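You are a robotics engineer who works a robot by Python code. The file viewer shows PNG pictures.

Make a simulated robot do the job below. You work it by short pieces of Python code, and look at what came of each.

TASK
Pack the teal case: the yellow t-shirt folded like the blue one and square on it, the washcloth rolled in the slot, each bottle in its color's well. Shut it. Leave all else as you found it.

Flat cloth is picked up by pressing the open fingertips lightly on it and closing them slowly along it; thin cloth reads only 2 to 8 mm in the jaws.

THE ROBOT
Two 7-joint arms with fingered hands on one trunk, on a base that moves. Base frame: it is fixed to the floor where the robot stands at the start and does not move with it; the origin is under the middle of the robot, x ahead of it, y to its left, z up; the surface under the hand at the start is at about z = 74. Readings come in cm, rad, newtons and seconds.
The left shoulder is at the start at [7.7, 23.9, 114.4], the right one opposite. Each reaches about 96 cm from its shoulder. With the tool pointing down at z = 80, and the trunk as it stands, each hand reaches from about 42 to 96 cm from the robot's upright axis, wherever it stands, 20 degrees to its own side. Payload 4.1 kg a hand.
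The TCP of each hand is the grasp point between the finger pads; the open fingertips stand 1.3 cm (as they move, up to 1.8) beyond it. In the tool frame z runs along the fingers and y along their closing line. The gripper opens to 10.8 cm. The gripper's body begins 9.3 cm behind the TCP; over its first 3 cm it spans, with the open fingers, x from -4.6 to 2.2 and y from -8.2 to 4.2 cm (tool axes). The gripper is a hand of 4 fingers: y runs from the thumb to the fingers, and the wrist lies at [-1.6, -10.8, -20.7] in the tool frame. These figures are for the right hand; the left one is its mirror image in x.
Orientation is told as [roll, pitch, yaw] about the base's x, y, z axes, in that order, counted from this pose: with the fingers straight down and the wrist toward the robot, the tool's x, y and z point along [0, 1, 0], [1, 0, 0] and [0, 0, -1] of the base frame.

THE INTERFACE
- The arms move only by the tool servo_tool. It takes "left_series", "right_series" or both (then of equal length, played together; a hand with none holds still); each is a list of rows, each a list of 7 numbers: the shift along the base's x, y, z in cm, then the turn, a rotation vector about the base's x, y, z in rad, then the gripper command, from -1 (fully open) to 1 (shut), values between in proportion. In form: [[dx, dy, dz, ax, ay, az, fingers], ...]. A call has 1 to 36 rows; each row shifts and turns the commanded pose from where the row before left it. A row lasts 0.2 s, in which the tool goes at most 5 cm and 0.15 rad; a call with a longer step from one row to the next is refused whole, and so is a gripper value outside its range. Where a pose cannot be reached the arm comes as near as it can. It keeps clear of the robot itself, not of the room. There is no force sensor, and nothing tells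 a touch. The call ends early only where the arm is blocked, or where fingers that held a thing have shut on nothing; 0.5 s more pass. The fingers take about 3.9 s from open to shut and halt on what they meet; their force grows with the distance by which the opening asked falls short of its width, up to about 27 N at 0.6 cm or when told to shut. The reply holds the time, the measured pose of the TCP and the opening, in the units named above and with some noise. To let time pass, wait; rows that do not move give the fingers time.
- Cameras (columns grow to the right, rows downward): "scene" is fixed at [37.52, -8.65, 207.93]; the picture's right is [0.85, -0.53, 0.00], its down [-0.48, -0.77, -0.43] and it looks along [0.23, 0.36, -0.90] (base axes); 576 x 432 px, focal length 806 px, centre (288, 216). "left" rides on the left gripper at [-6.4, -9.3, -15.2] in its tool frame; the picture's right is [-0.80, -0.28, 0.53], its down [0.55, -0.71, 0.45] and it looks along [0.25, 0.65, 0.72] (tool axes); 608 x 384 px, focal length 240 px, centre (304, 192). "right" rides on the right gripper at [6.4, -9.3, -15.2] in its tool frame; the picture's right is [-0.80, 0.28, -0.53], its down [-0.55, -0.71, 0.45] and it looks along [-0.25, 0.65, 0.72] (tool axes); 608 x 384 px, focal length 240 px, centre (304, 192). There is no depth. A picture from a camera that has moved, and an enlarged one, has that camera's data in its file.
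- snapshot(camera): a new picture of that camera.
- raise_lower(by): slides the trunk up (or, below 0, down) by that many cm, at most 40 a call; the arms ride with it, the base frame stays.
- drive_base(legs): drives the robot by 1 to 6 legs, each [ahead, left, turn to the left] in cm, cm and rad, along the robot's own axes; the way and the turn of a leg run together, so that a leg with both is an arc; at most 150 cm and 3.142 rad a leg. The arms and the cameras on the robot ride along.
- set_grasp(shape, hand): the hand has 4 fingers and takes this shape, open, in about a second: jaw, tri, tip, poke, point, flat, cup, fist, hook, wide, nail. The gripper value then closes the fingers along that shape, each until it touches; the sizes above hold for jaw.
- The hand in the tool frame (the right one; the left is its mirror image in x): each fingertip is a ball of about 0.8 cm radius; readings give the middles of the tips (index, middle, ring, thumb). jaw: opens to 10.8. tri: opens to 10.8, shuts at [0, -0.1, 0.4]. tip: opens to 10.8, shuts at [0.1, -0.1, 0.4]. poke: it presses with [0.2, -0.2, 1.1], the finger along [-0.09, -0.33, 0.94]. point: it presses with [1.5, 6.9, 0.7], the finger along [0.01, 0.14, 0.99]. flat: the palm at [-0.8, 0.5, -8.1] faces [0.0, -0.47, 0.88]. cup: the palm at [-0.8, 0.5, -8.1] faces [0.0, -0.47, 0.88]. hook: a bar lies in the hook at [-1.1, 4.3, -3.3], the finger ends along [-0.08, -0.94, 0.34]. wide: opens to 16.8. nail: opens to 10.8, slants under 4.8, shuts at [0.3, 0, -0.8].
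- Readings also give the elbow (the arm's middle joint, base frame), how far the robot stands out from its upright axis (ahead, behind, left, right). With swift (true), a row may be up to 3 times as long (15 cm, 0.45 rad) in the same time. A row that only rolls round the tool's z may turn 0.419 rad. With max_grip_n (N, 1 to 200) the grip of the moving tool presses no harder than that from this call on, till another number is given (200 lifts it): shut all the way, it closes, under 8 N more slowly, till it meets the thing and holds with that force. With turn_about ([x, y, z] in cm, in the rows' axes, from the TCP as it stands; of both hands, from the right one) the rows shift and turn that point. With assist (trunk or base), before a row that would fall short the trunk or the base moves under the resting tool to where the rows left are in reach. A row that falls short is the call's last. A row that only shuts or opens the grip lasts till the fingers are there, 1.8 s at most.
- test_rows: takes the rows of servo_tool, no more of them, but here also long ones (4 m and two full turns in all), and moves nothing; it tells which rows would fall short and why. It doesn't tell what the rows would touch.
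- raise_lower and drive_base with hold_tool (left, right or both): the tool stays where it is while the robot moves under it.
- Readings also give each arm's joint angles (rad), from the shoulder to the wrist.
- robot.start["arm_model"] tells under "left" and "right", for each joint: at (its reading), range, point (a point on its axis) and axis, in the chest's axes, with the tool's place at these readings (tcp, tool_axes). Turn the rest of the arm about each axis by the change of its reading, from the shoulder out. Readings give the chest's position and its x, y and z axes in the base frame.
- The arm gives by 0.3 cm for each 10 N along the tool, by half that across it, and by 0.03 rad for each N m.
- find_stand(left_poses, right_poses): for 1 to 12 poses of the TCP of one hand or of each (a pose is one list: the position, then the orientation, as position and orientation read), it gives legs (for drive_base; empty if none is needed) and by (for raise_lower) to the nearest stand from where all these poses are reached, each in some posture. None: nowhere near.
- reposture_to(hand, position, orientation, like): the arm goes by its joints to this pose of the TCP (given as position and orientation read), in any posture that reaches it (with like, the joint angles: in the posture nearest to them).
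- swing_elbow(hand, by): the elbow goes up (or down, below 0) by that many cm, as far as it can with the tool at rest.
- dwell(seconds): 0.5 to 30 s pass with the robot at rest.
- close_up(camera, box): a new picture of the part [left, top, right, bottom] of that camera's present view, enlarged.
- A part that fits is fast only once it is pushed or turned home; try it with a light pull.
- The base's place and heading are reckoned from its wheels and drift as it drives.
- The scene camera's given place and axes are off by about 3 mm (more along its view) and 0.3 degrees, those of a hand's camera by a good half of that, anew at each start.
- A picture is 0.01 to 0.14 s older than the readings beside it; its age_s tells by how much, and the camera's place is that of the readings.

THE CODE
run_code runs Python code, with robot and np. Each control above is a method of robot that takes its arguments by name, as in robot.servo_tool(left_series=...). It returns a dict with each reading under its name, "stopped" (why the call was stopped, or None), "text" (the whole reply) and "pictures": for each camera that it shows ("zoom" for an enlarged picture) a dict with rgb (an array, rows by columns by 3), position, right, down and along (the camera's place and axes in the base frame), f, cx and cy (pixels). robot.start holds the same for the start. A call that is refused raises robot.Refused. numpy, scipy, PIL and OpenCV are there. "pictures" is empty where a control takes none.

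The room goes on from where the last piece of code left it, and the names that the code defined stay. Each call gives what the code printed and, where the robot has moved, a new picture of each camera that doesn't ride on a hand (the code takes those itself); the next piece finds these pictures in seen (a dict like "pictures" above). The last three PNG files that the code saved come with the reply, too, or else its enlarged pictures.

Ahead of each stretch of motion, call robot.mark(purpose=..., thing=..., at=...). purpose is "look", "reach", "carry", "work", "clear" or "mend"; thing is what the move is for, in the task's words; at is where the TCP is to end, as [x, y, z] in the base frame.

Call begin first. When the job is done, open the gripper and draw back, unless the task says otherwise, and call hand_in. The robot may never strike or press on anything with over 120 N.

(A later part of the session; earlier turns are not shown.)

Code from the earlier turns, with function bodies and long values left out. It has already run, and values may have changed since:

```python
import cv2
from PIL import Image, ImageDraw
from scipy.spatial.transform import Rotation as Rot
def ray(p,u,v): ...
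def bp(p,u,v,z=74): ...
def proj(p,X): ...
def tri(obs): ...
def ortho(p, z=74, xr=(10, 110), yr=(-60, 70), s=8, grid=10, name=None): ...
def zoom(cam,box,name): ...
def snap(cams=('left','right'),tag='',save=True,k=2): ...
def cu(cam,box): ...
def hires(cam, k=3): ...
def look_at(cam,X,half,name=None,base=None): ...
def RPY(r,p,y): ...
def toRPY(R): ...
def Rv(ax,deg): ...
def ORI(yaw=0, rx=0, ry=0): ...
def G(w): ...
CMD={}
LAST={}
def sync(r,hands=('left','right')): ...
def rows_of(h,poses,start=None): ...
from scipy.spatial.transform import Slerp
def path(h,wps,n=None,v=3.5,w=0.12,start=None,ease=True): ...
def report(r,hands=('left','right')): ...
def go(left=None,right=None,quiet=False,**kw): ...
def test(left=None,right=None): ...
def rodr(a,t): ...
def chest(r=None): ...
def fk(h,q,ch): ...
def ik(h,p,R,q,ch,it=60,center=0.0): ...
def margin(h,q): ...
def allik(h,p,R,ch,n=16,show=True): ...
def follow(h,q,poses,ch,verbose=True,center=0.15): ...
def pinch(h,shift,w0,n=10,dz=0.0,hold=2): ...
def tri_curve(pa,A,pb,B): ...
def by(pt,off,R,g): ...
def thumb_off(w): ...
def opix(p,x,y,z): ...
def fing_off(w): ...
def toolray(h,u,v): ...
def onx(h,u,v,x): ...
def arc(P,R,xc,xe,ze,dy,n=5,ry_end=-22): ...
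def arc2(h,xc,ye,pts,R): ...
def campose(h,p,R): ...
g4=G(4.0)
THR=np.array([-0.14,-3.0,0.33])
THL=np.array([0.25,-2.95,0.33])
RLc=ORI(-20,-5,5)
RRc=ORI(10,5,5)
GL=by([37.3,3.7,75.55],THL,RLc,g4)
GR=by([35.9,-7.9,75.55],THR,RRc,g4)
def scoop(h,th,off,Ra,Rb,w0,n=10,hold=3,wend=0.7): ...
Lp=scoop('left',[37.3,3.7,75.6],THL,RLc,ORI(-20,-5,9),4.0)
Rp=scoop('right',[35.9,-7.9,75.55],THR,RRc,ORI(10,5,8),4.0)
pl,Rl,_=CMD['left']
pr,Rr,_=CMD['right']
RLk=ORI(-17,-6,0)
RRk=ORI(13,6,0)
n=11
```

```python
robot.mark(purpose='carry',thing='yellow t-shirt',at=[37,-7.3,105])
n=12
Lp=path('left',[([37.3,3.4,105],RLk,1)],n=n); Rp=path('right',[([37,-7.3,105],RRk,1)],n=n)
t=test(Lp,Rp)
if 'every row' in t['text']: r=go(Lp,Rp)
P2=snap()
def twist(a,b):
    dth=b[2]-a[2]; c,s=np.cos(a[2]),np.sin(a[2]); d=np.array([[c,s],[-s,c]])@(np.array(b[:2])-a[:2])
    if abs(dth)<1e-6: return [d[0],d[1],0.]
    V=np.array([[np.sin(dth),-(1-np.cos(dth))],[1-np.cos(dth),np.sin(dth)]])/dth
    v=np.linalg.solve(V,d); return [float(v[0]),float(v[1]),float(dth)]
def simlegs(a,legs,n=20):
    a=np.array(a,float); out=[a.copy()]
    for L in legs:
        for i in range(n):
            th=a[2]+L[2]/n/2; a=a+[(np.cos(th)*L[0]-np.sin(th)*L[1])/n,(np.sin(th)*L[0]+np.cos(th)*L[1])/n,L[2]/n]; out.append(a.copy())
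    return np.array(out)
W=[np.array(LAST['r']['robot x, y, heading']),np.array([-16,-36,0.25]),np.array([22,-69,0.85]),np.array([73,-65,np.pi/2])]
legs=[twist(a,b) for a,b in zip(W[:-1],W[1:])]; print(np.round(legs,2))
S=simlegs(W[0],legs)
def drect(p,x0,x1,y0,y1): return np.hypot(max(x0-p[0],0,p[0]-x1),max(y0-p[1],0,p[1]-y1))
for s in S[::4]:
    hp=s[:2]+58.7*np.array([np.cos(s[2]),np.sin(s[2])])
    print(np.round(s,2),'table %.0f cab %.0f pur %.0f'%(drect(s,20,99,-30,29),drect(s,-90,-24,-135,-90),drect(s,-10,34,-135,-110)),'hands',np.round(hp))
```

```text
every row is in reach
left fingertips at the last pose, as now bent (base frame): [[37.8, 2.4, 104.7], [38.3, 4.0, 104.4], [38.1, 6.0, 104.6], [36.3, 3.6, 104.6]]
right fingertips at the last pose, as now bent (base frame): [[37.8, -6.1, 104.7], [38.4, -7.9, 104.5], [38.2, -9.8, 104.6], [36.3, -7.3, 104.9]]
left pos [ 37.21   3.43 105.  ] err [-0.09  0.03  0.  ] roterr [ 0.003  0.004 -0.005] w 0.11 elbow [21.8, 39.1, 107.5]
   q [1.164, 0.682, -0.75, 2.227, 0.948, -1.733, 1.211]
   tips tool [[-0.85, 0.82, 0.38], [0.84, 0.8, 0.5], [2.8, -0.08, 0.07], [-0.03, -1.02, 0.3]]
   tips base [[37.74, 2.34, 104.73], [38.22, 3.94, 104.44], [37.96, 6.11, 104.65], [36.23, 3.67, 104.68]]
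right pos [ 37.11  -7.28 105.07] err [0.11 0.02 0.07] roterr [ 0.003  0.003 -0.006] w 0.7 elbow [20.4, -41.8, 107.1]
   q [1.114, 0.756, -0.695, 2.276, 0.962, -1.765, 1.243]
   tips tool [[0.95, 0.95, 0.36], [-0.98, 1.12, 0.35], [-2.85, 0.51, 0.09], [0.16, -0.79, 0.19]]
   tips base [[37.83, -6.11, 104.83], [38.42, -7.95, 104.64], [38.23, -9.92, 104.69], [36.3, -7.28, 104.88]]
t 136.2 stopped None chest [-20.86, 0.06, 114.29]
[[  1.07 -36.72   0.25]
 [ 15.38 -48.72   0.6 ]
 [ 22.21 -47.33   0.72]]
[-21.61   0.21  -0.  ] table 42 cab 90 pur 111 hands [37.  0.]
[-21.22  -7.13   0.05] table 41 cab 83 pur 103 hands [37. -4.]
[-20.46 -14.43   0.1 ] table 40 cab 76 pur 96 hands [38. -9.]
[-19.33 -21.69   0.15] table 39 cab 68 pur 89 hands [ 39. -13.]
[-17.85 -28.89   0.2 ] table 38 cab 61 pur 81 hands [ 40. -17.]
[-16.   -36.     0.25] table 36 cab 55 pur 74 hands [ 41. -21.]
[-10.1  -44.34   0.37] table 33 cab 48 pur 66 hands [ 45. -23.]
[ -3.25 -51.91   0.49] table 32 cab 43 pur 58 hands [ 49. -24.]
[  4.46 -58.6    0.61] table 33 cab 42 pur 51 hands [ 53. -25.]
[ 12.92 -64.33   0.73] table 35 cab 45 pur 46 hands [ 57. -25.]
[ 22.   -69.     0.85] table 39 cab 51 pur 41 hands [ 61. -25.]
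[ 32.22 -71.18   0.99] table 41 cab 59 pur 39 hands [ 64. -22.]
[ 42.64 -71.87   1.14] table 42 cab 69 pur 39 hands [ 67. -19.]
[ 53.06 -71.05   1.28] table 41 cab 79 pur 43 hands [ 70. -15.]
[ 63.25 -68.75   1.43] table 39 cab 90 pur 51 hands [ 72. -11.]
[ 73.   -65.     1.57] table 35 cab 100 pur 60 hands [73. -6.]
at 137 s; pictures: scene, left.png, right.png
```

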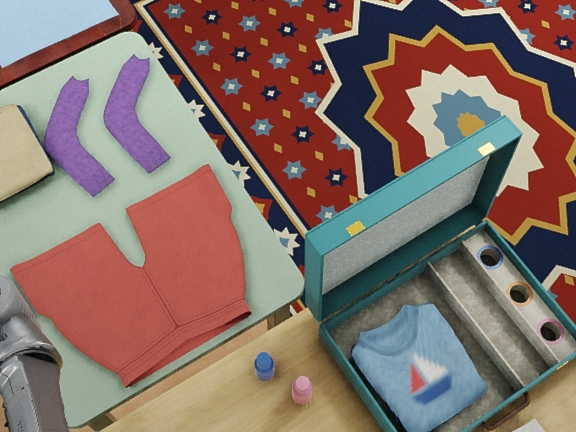

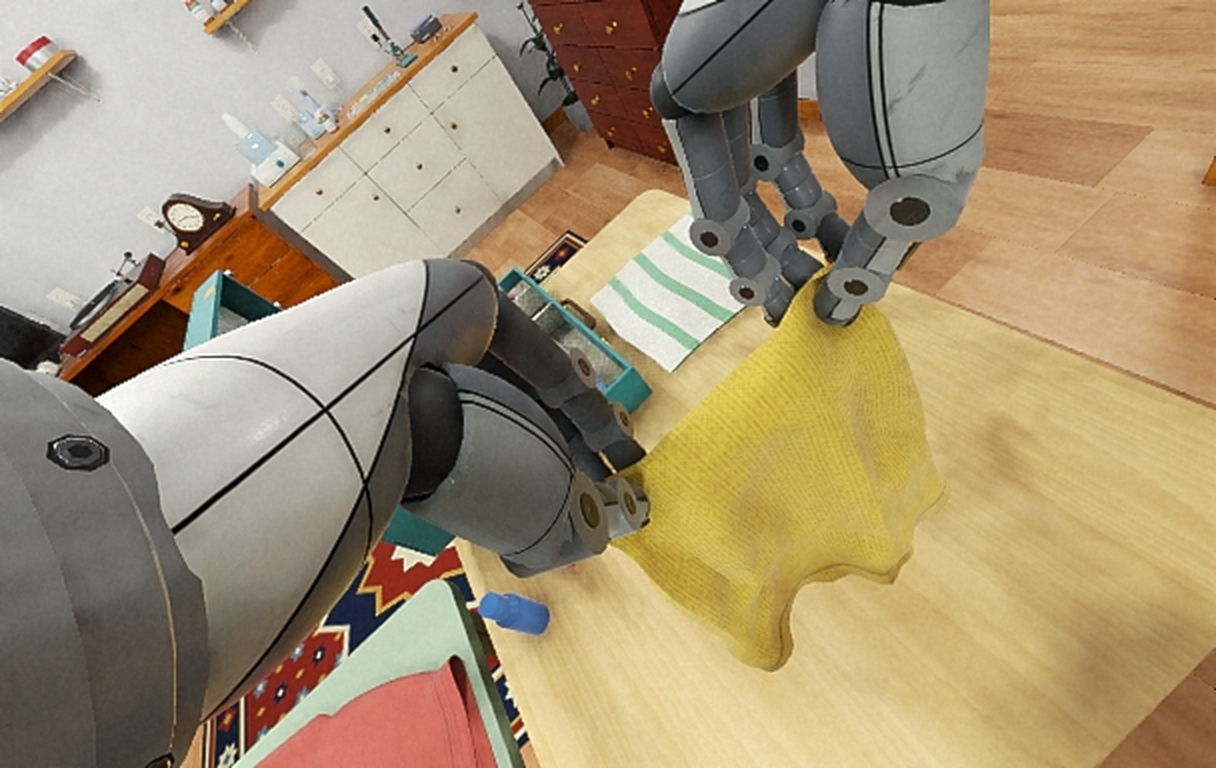

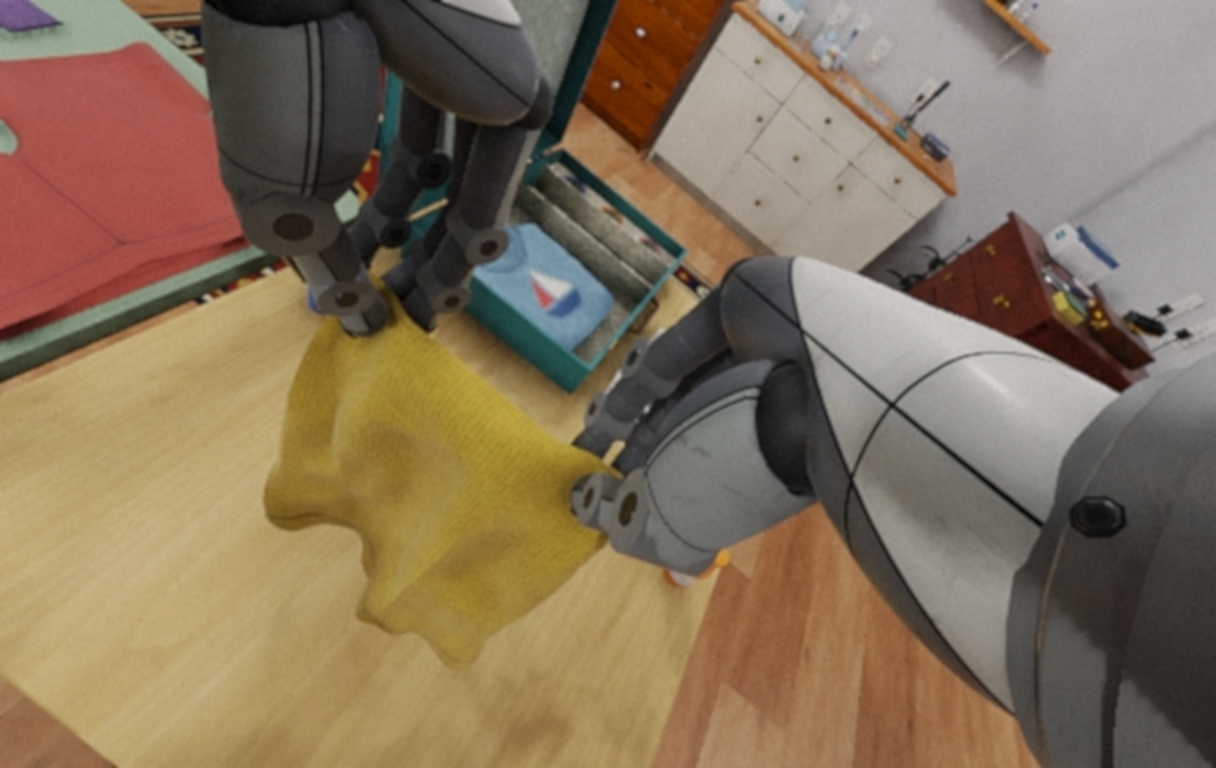

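```python
print(tri([(P2['left'],775/2,668/2),(P2['right'],268/2,512/2)]))
print(tri([(P2['left'],946/2,495/2),(P2['right'],458/2,665/2)]))
print(tri([(P2['left'],896/2,580/2),(P2['right'],362/2,617/2)]))
W=[np.array(LAST['r']['robot x, y, heading']),np.array([-17,-38,0.25]),np.array([20,-71,0.85]),np.array([73,-65,np.pi/2])]
legs=[twist(a,b) for a,b in zip(W[:-1],W[1:])]; print(np.round(legs,2))
S=simlegs(W[0],legs)
print(min(drect(s,20,99,-30,29) for s in S),min(drect(s,-90,-24,-135,-90) for s in S),min(drect(s,-10,34,-135,-110) for s in S))
```

```text
(array([32.40749156,  5.00983184, 87.8909537 ]), [array([-0.6, -0.8]), array([-0.8,  0.6])])
(array([32.50170254, -9.03602028, 88.0486782 ]), [array([ 0., -0.]), array([-0., -0.])])
(array([31.10635498, -3.12311752, 89.61547132]), [array([-0.5, -0.5]), array([-0.5,  0.5])])
[[ -0.17 -38.59   0.25]
 [ 14.51 -48.19   0.6 ]
 [ 24.84 -48.52   0.72]]
34.28729468374855 39.812046617438774 36.79185765194246
at 137 s; pictures: none, as the robot has not moved
```

```python
robot.mark(purpose='carry',thing='yellow t-shirt',at=[80,-6,105])
r=robot.drive_base(legs=[[round(v,3) for v in L] for L in legs])
print(r['text']); LAST['r']=r; sync(r)
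P2=snap()
```

```text
clock: 145.3
left_position: [65.96, -2.41, 105.17]
left_orientation: [-0.101, -0.033, 1.337]
left_gripper_width: 0.02
left_shape: jaw
left_fingertips: [[-0.89, 0.79, 0.5], [0.84, 0.8, 0.5], [2.8, -0.08, 0.07], [-0.1, -0.89, 0.32]]
left_joint angles: [1.168, 0.67, -0.763, 2.21, 0.934, -1.731, 1.216]
left_elbow: [31.8, -19.4, 107.4]
right_position: [76.58, -1.88, 105.24]
right_orientation: [0.105, -0.025, 1.85]
right_gripper_width: 0.7
right_shape: jaw
right_fingertips: [[0.95, 0.95, 0.36], [-0.98, 1.01, 0.42], [-2.85, 0.51, 0.09], [0.16, -0.79, 0.19]]
right_joint angles: [1.101, 0.763, -0.689, 2.265, 0.962, -1.749, 1.229]
right_elbow: [112.5, -16.6, 106.9]
trunk travel left (down, up): [-65.0, 29.0]
robot x, y, heading: [73.07, -60.61, 1.633]
stands out: [64.0, 29.0, 47.0, 50.0]
chest position: [72.21, -60.68, 114.37]
chest axes: [[-0.0602, 0.9982, 0.0015], [-0.9982, -0.0601, -0.0054], [-0.0053, -0.0018, 1.0]]
at 146 s; pictures: scene, left.png, right.png
```

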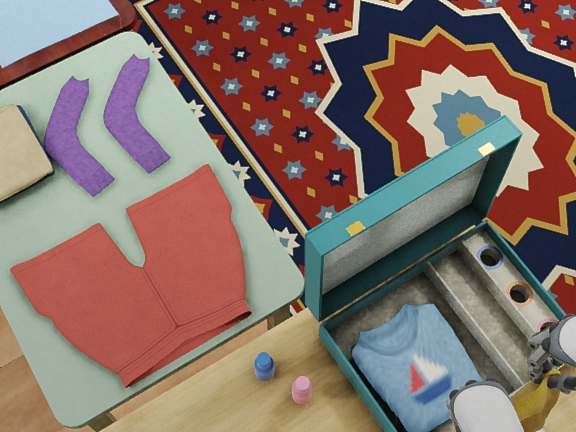

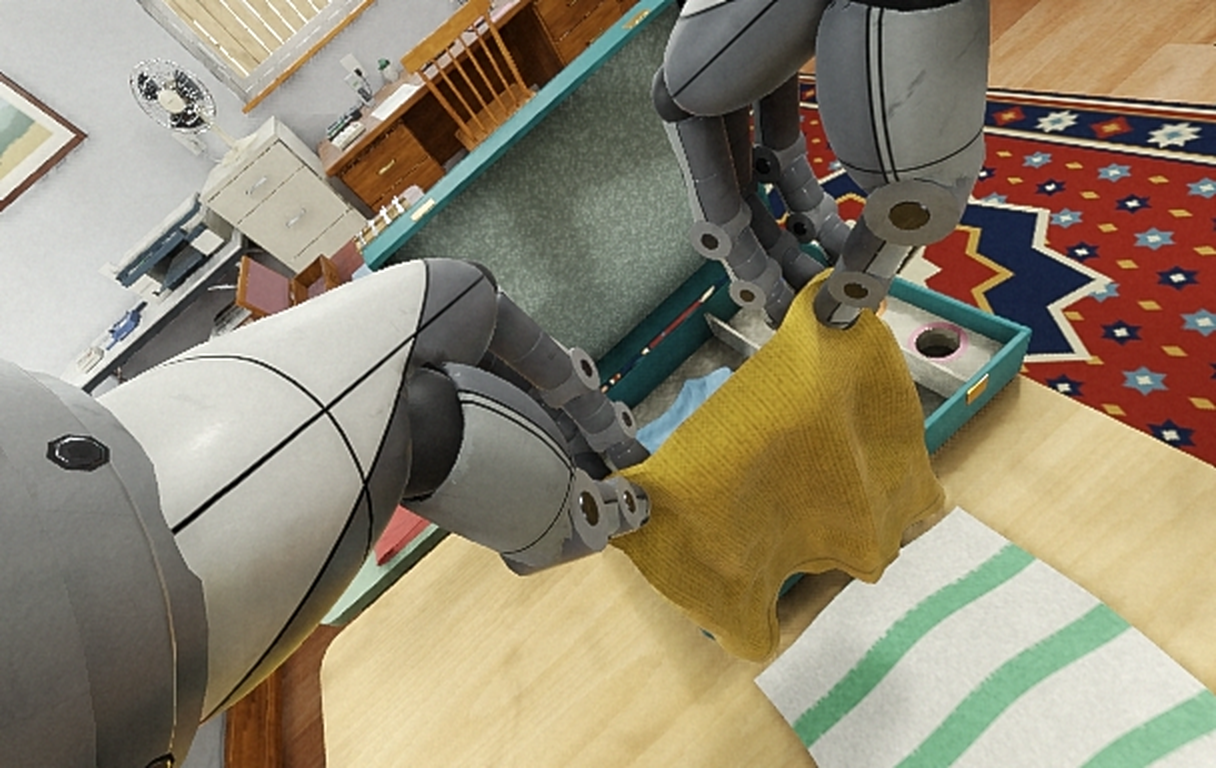

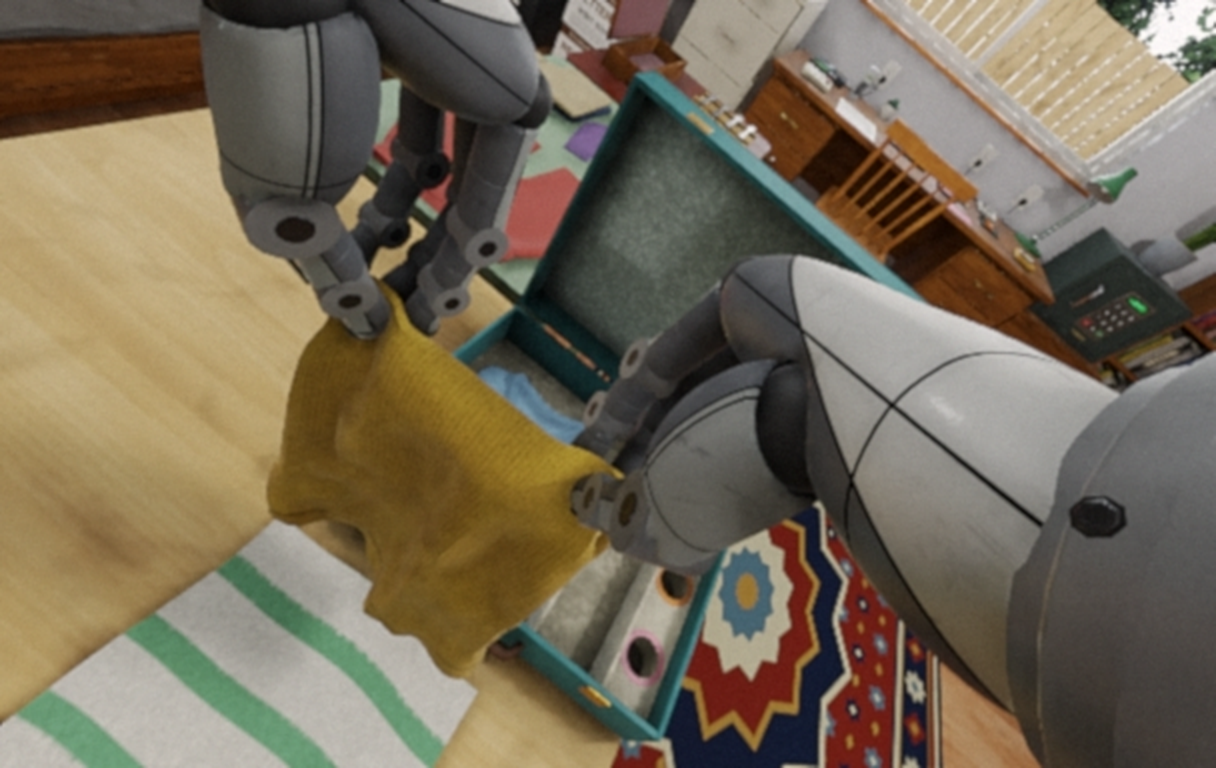

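```python
HL=hires('left',3);HR=hires('right',3);HS=hires('scene',3)
kw=dict(xr=(55,105),yr=(-15,35),s=18,grid=5,z=80.1)
ortho(HL,name='a.png',**kw);ortho(HR,name='b.png',**kw);ortho(HS,name='c.png',**kw)
print(HL['position'],HR['position'])
```

```text
[ 68.5  -13.05 120.65] [ 74.53 -12.49 120.78]
at 148 s; pictures: a.png, b.png, c.png
```

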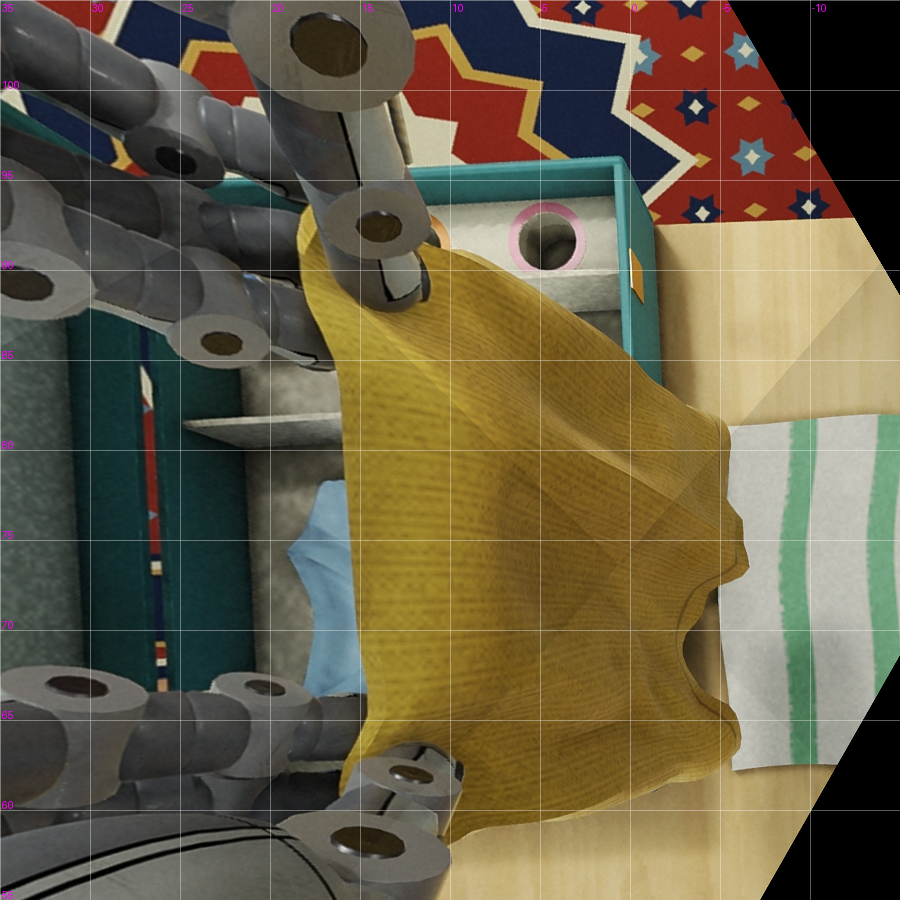

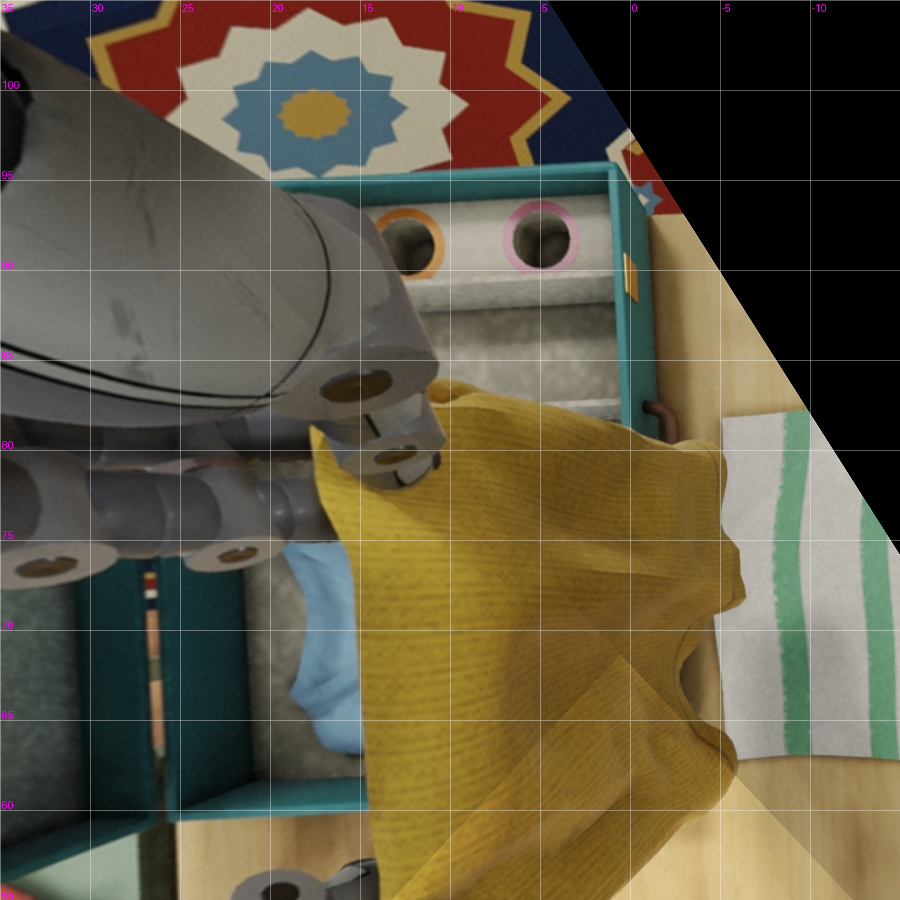

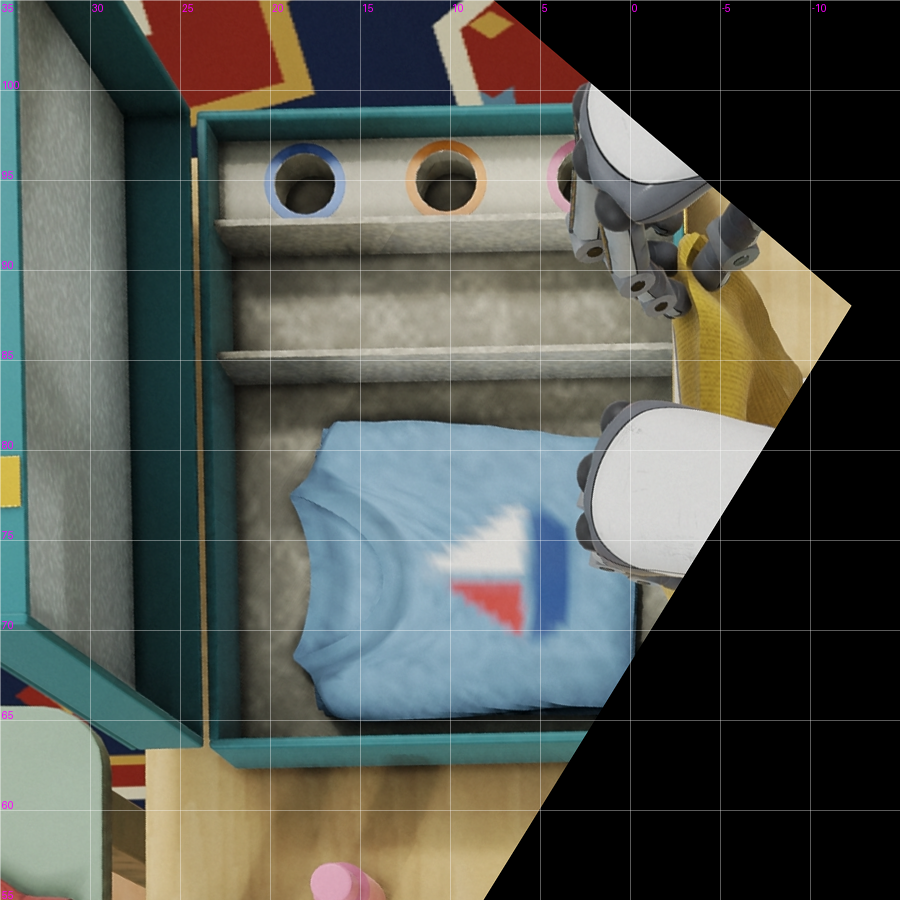

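```python
SO=dict(a=2.0,ps=np.array([63.7,23.4,0]),po=np.array([59.4,25.7,0]))
def s2o(p):
    R=Rv('z',SO['a']); q=dict(p)
    q['position']=R@(p['position']-SO['ps'])+SO['po']
    for k in ('right','down','along'): q[k]=R@p[k]
    return q
def top(p,z=74,xr=(50,100),yr=(-15,35),s=18,grid=5,name=None):
    # view from the case's front: right=+x, up=+y
    W=int((xr[1]-xr[0])*s);H=int((yr[1]-yr[0])*s)
    xs=xr[0]+(np.arange(W)+.5)/s; ys=yr[1]-(np.arange(H)+.5)/s
    X=np.stack([np.repeat(xs[None],H,0),np.repeat(ys[:,None],W,1),np.full((H,W),z)],-1)
    uv=proj(p,X).astype(np.float32); w=(X-p['position'])@p['along']; uv[w<=0]=-10
    im=Image.fromarray(cv2.remap(np.ascontiguousarray(p['rgb']),uv[...,0]-.5,uv[...,1]-.5,cv2.INTER_CUBIC)); d=ImageDraw.Draw(im,'RGBA')
    if grid:
        for x in np.arange(np.ceil(xr[0]/grid)*grid,xr[1]+.01,grid):
            c=(x-xr[0])*s; d.line([c,0,c,H],fill=(255,255,255,80)); d.text((c+2,2),f'{x:g}',fill=(255,0,255,255))
        for y in np.arange(np.ceil(yr[0]/grid)*grid,yr[1]+.01,grid):
            rr=(yr[1]-y)*s; d.line([0,rr,W,rr],fill=(255,255,255,80)); d.text((2,rr-11),f'{y:g}',fill=(255,0,255,255))
    if name: im.save(name)
    return im
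HSo=s2o(HS)
top(HSo,z=76.2,name='a.png')
Image.fromarray(HS['rgb']).crop((860,330,1728,1100)).save('b.png')
Image.fromarray(HR['rgb']).crop((660,60,1400,660)).save('c.png')
```

```text
at 148 s; pictures: a.png, b.png, c.png
```

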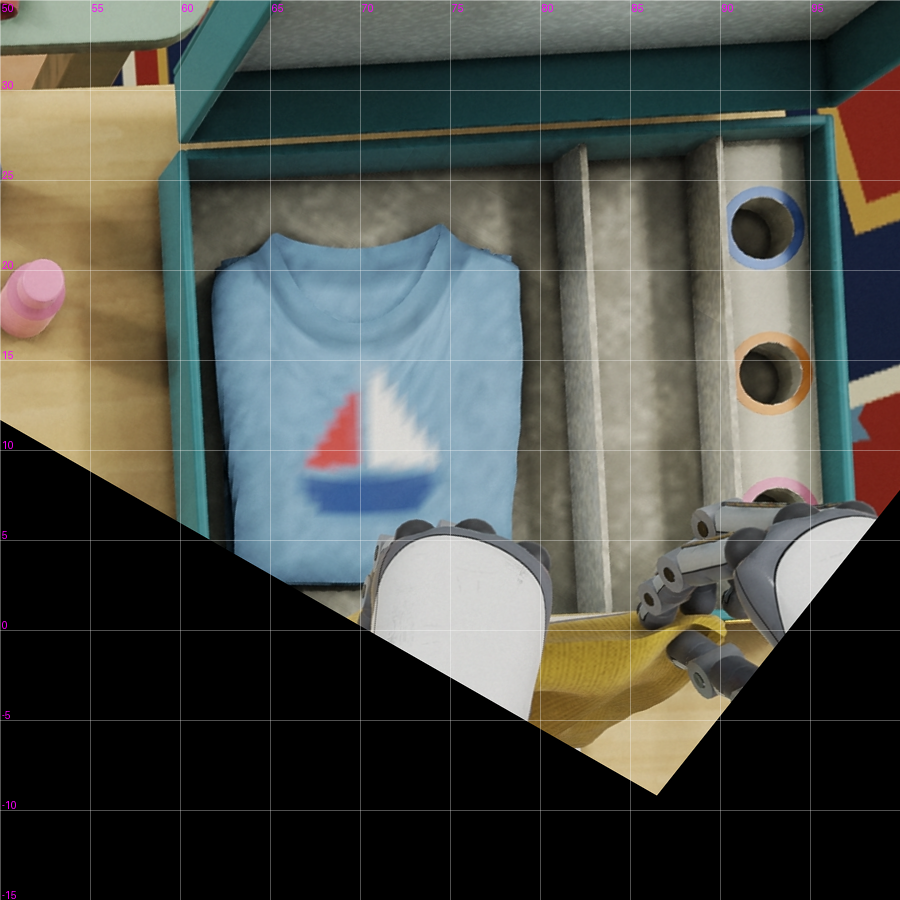

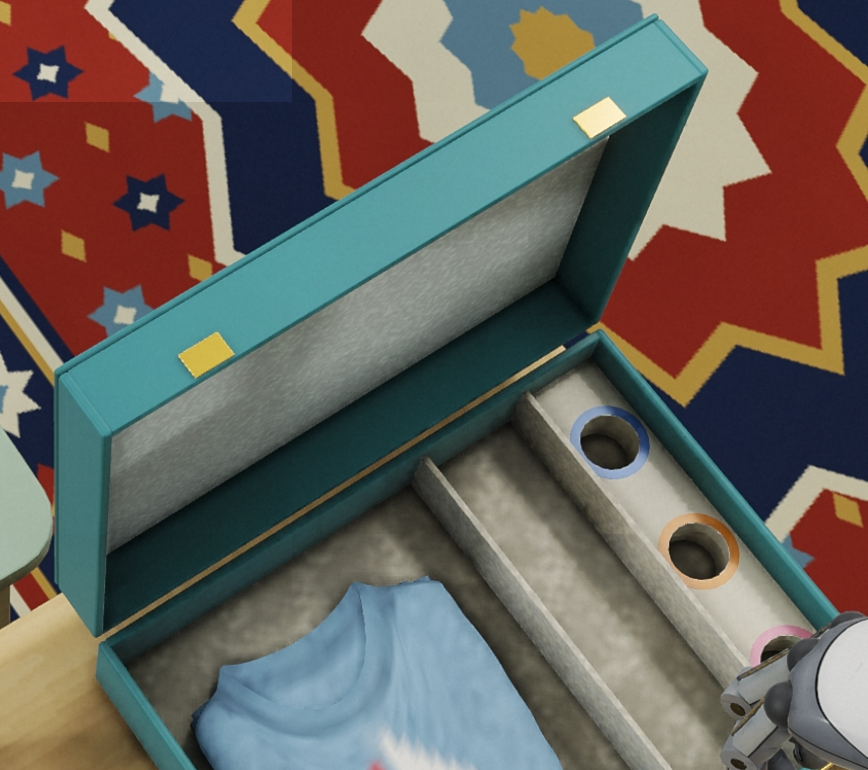

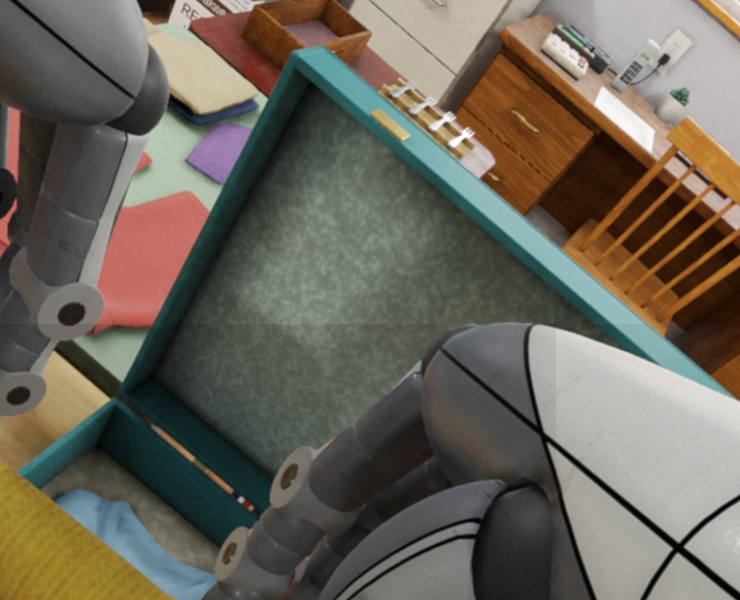

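```python
print('lid top inner-left',tri([(HSo,860+103,330+437),(HR,660+293,60+52)]))
print('lid top outer-left',tri([(HSo,860+57,330+373),(HR,660+322,60+46)]))
print('lid bottom rim-left',tri([(HSo,860+97,330+637),(HR,660+118,60+390)]))
print('case rim hinge-left',tri([(HSo,860+101,330+643),(HR,660+113,60+399)]))
print('blue neck tip L',tri([(HSo,*opix(HSo,65.3,22.0,76.2)),(HR,*opix(HR,66.7,18.8,80.1))]))
print('blue neck tip R',tri([(HSo,*opix(HSo,74.5,22.5,76.2)),(HL,*opix(HL,74.4,19.0,80.1))]))
print('orange well',tri([(HSo,*opix(HSo,92.95,14.25,76.2)),(HR,*opix(HR,91.3,12.4,80.1))]))
print('divider top',tri([(HSo,*opix(HSo,82.4,27.0,76.2)),(HL,*opix(HL,81.4,24.7,80.1))]))
```

```text
lid top inner-left (array([ 59.16118354,  27.01142013, 107.08546466]), [array([ 1., -2.]), array([-2.1, -0.4])])
lid top outer-left (array([ 59.00843511,  30.82170548, 106.99450555]), [array([ 1.4, -2.5]), array([-2.5, -0.5])])
lid bottom rim-left (array([59.21234897, 25.91206764, 80.65508369]), [array([ 0.1, -0.6]), array([-0.5, -0.1])])
case rim hinge-left (array([59.33223106, 25.67128468, 79.83929088]), [array([-0.3,  0.6]), array([ 0.4, -0. ])])
blue neck tip L (array([65.64974891, 22.31725245, 75.32670741]), [array([ 1., -3.]), array([-2.4, -0.1])])
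blue neck tip R (array([74.94911516, 22.77389047, 75.22428812]), [array([ 1.7, -2. ]), array([-1. ,  1.9])])
orange well (array([92.41663576, 14.05674224, 77.3847312 ]), [array([-0.1,  0.1]), array([-0.1,  0. ])])
divider top (array([81.87798633, 26.54097742, 78.05928641]), [array([ 2. , -1.6]), array([-1.2,  1.7])])
at 148 s; pictures: none, as the robot has not moved
```

```python
PAIR={h:(Rv('z',-0.9)@CMD[h][1]) for h in CMD}
ang=np.radians(2.0); U=np.array([np.cos(ang),np.sin(ang),0]); V=np.array([-np.sin(ang),np.cos(ang),0])
def pair(y,z,tilt,g=1,du=0,half=5.32):
    c=np.array([70.4,12.4,0])+V*(y-12.4)+U*du+[0,0,z]
    return (c-half*U,Rv(U,tilt)@PAIR['left'],g),(c+half*U,Rv(U,tilt)@PAIR['right'],g)
def gopair(wps,n,dotest=True,**kw):
    Lp=path('left',[w[0] for w in wps],n=n); Rp=path('right',[w[1] for w in wps],n=n)
    if dotest:
        t=robot.test_rows(left_series=rows_of('left',Lp),right_series=rows_of('right',Rp))
        if 'every row' not in t['text']: print(t['text']); return None
    return go(Lp,Rp,**kw)
robot.mark(purpose='carry',thing='yellow t-shirt',at=pair(17,100,22)[1][0].tolist())
r=gopair([pair(8,103.5,10),pair(17,100,22)],18)
HS=hires('scene',3); HSo=s2o(HS)
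Image.fromarray(HS['rgb']).crop((860,530,1728,1296)).save('c.png')
P2=snap()
```

```text
left pos [65.03 17.01 99.79] err [ 0.11  0.2  -0.21] roterr [-0.001 -0.001 -0.004] w 0.0 elbow [34.5, -19.7, 102.6]
   q [1.082, 0.571, -0.897, 1.707, 0.422, -1.148, 0.923]
   tips tool [[-1.0, 0.77, 0.48], [0.84, 0.8, 0.5], [2.8, -0.08, 0.07], [-0.16, -0.8, 0.29]]
   tips base [[66.23, 17.6, 99.64], [64.47, 18.13, 99.65], [62.32, 17.72, 99.73], [65.01, 16.37, 99.21]]
right pos [75.66 17.28 99.84] err [ 0.1   0.1  -0.16] roterr [-0.001  0.001 -0.002] w 0.47 elbow [109.6, -16.8, 102.3]
   q [1.03, 0.658, -0.866, 1.778, 0.405, -1.187, 1.002]
   tips tool [[0.82, 1.05, 0.52], [-0.99, 1.01, 0.49], [-2.79, 0.33, 0.14], [0.12, -0.72, 0.17]]
   tips base [[74.54, 18.17, 99.78], [76.29, 18.63, 99.77], [78.23, 18.41, 99.8], [75.71, 16.67, 99.41]]
t 153.3 stopped None chest [72.2, -60.63, 114.44]
at 155 s; pictures: scene, c.png, left.png, right.png
```

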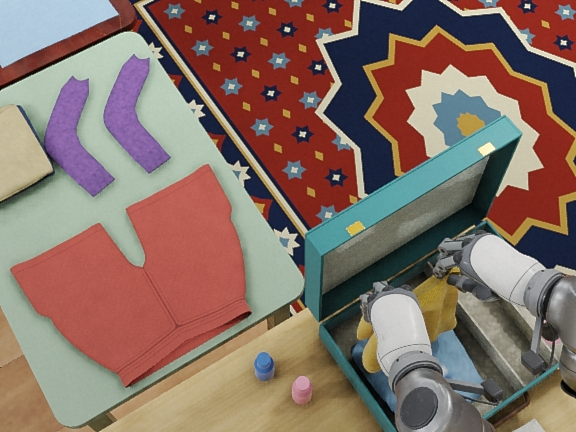

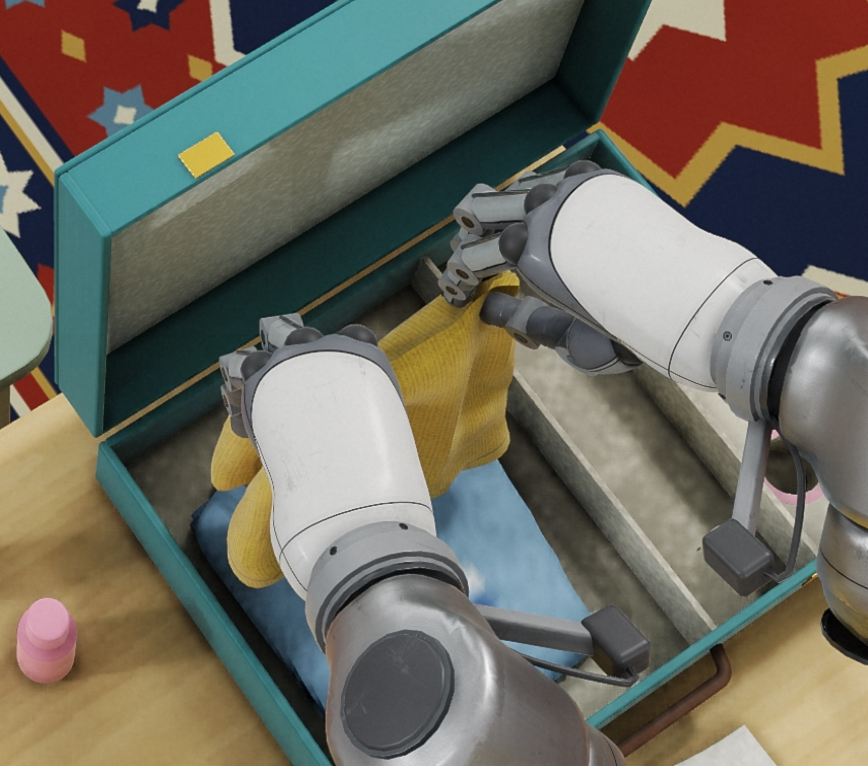

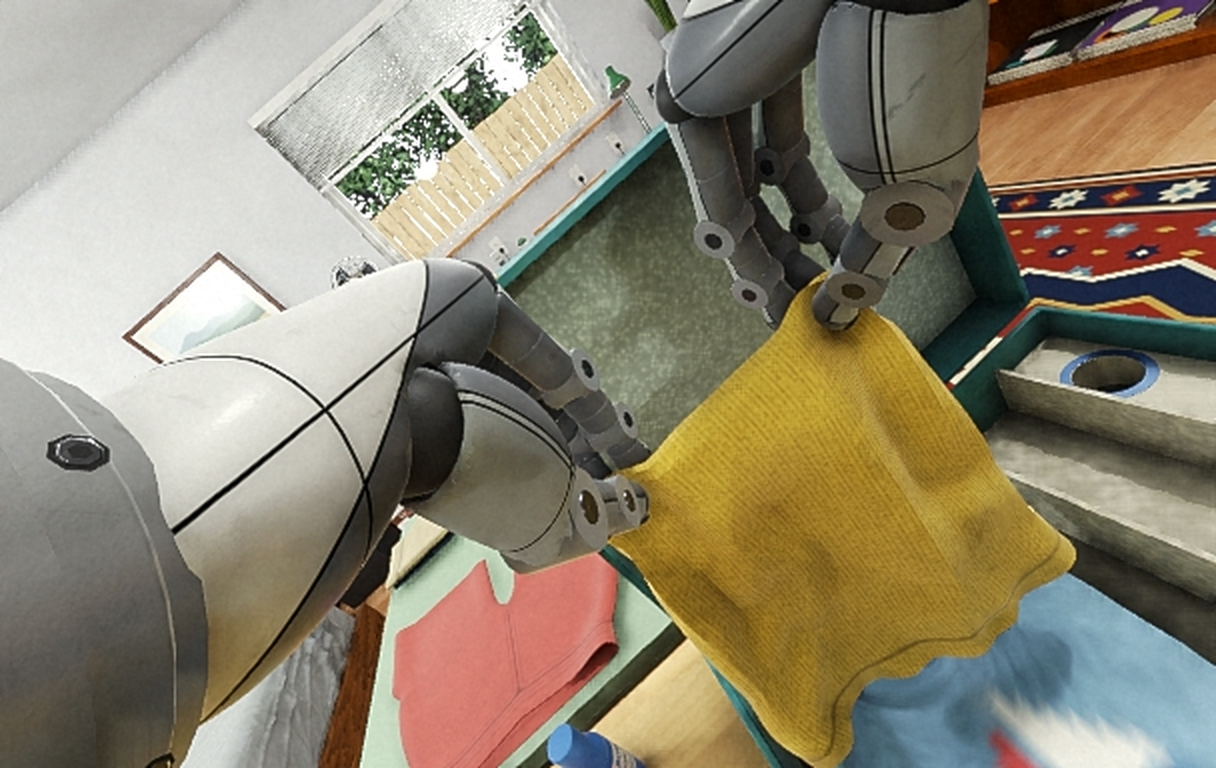

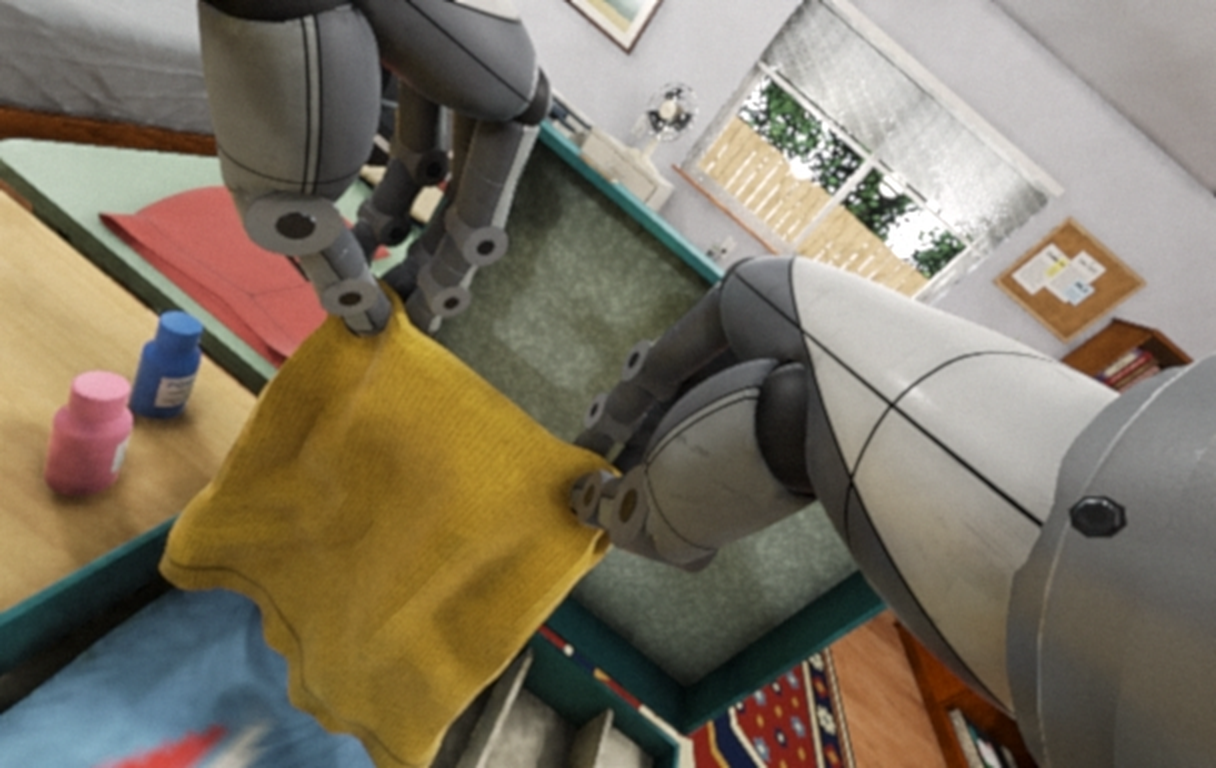

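```python
print('hem L',tri([(P2['left'],828/2,766/2),(P2['right'],170/2,580/2),(HSo,860+245,530+586)]))
print('hem R',tri([(P2['left'],1074/2,558/2),(HSo,860+508,530+450)]))
print('hem mid',tri([(P2['left'],970/2,657/2),(P2['right'],295/2,703/2)]))
for z in (80,81,82,83,84): print(z,np.round(bp(HSo,860+218,530+488,z),1))
```

```text
hem L (array([62.34421369, 15.29434254, 78.5732524 ]), [array([-0.1,  1.8]), array([0.4, 0.2]), array([ 0.4, -2.2])])
hem R (array([78.29250183, 13.96094936, 81.31023083]), [array([-1.6,  1.4]), array([ 3. , -1.5])])
hem mid (array([71.76172902, 14.38117603, 79.81536438]), [array([-0.1, -0.1]), array([-0.,  0.])])
80 [63.6 20.3 80. ]
81 [63.3 20.1 81. ]
82 [63.1 19.9 82. ]
83 [62.9 19.6 83. ]
84 [62.6 19.4 84. ]
at 155 s; pictures: none, as the robot has not moved
```

```python
robot.mark(purpose='carry',thing='yellow t-shirt',at=pair(18.6,95.4,20)[1][0].tolist())
r=gopair([pair(21.5,98.8,22),pair(22.6,96.9,22),pair(20.6,96.0,21),pair(18.6,95.4,20)],15)
def scn(k=3,box=(860,530,1728,1296),name='c.png'):
    global HS,HSo
    HS=hires('scene',k); HSo=s2o(HS); Image.fromarray(HS['rgb']).crop(box).save(name)
scn()
P2=snap()
```

```text
left pos [65.04 18.65 95.18] err [ 0.17  0.24 -0.22] roterr [ 0.001 -0.    -0.003] w 0.0 elbow [35.4, -19.9, 101.2]
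   q [1.056, 0.539, -0.935, 1.604, 0.412, -1.061, 0.918]
   tips tool [[-0.86, 0.79, 0.52], [0.84, 0.8, 0.5], [2.8, -0.08, 0.07], [-0.16, -0.8, 0.29]]
   tips base [[66.12, 19.31, 94.98], [64.48, 19.77, 95.0], [62.33, 19.35, 95.09], [65.02, 17.99, 94.62]]
right pos [75.61 18.98 95.19] err [ 0.11  0.2  -0.21] roterr [ 0.002  0.002 -0.002] w 0.43 elbow [108.6, -17.2, 100.5]
   q [0.995, 0.62, -0.89, 1.674, 0.386, -1.103, 0.984]
   tips tool [[0.77, 0.99, 0.47], [-0.99, 1.01, 0.49], [-2.79, 0.33, 0.14], [0.12, -0.72, 0.17]]
   tips base [[74.56, 19.81, 95.12], [76.24, 20.33, 95.07], [78.19, 20.11, 95.12], [75.66, 18.36, 94.78]]
t 158.5 stopped None chest [72.2, -60.62, 114.46]
at 159 s; pictures: scene, c.png, left.png, right.png
```

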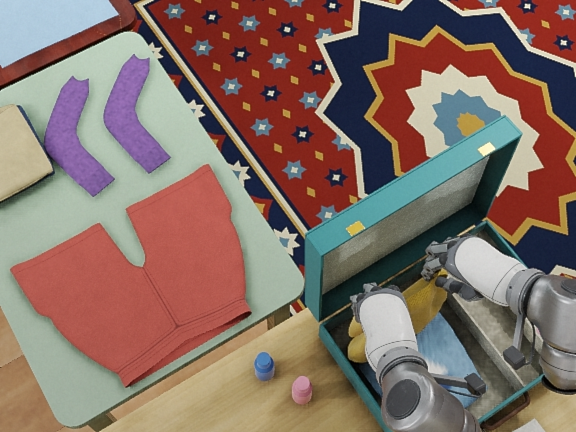

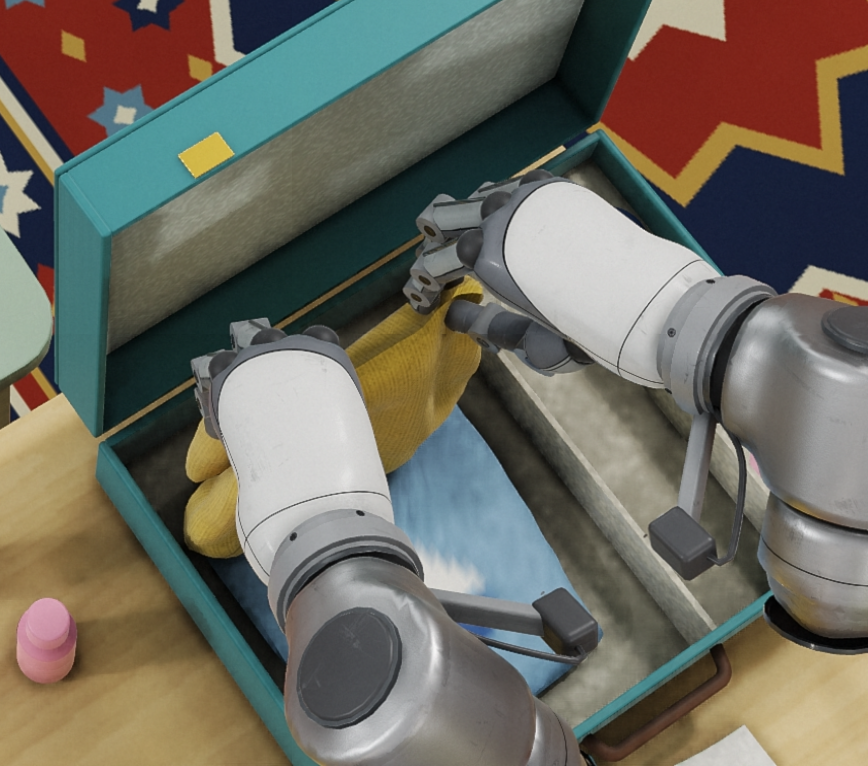

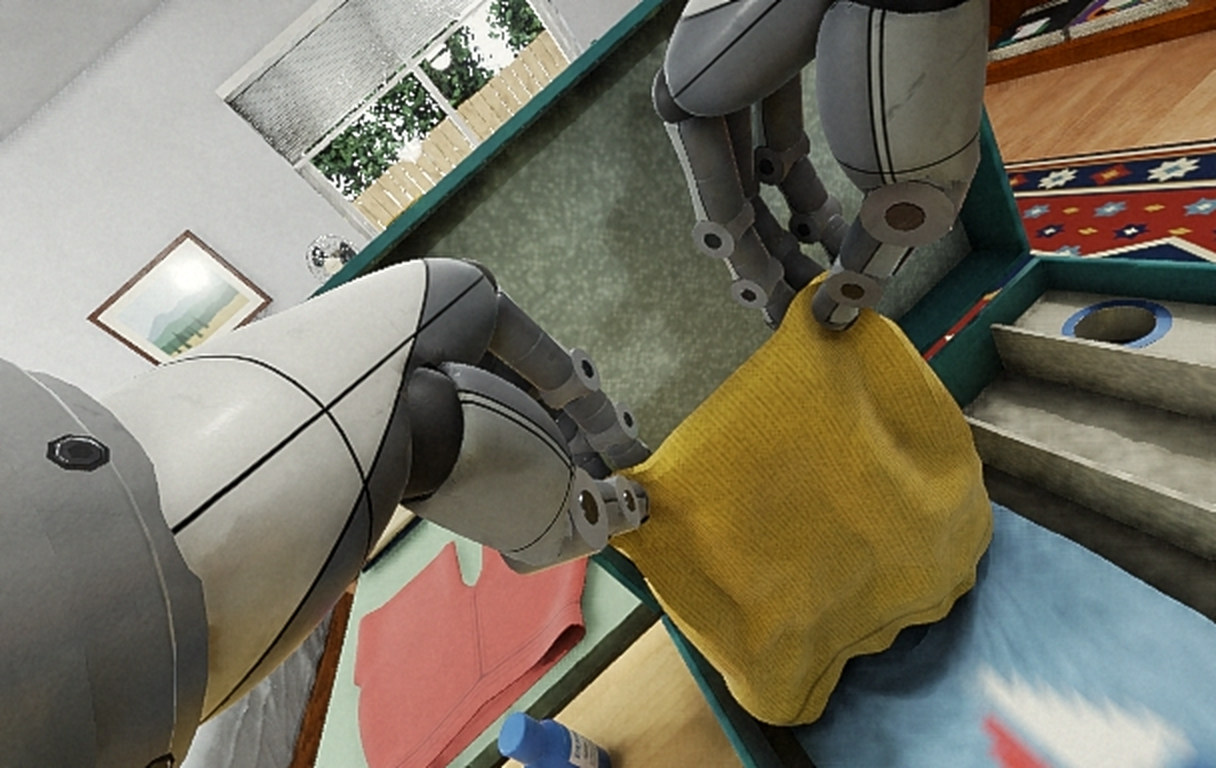

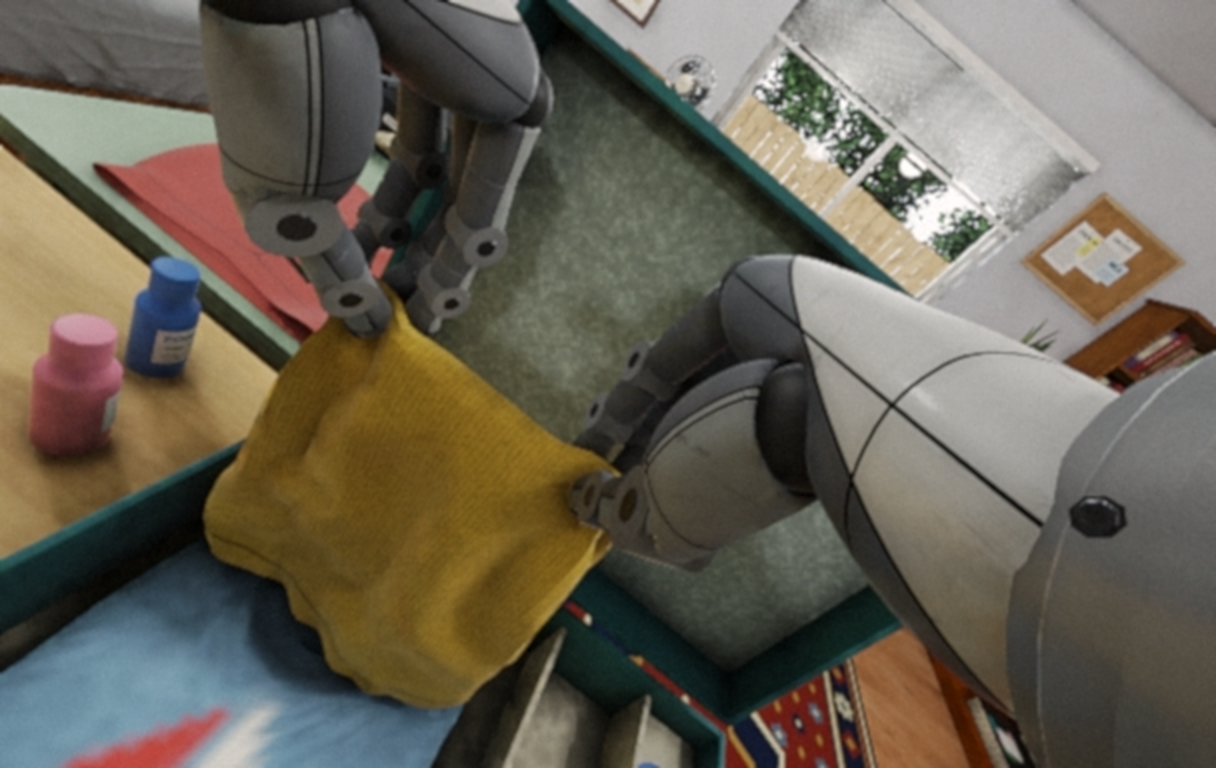

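```python
for u,v in [(790,724),(850,660),(920,625),(975,578)]: print('hem',np.round(bp(P2['left'],u/2,v/2,75.9),1),np.round(bp(P2['left'],u/2,v/2,77),1))
for z in (78,80,82): print(z,np.round(bp(HSo,860+197,530+479,z),1),np.round(bp(HSo,860+188,530+530,z-2),1))
z=look_at('left',[69,18,76],110,'a.png')
z=look_at('right',[69,18,76],110,'b.png')
z=look_at('scene',[67.5,18.5,78],50,'c.png')
```

```text
hem [62.3 18.1 75.9] [62.5 17.6 77. ]
hem [67.2 18.5 75.9] [67.2 18.  77. ]
hem [71.2 17.6 75.9] [71.1 17.  77. ]
hem [75.1 17.5 75.9] [74.8 17.  77. ]
78 [63.3 21.7 78. ] [61.7 19.9 76. ]
80 [62.8 21.3 80. ] [61.3 19.5 78. ]
82 [62.4 20.8 82. ] [60.9 19.1 80. ]
at 159 s; pictures: a.png, b.png, c.png
```

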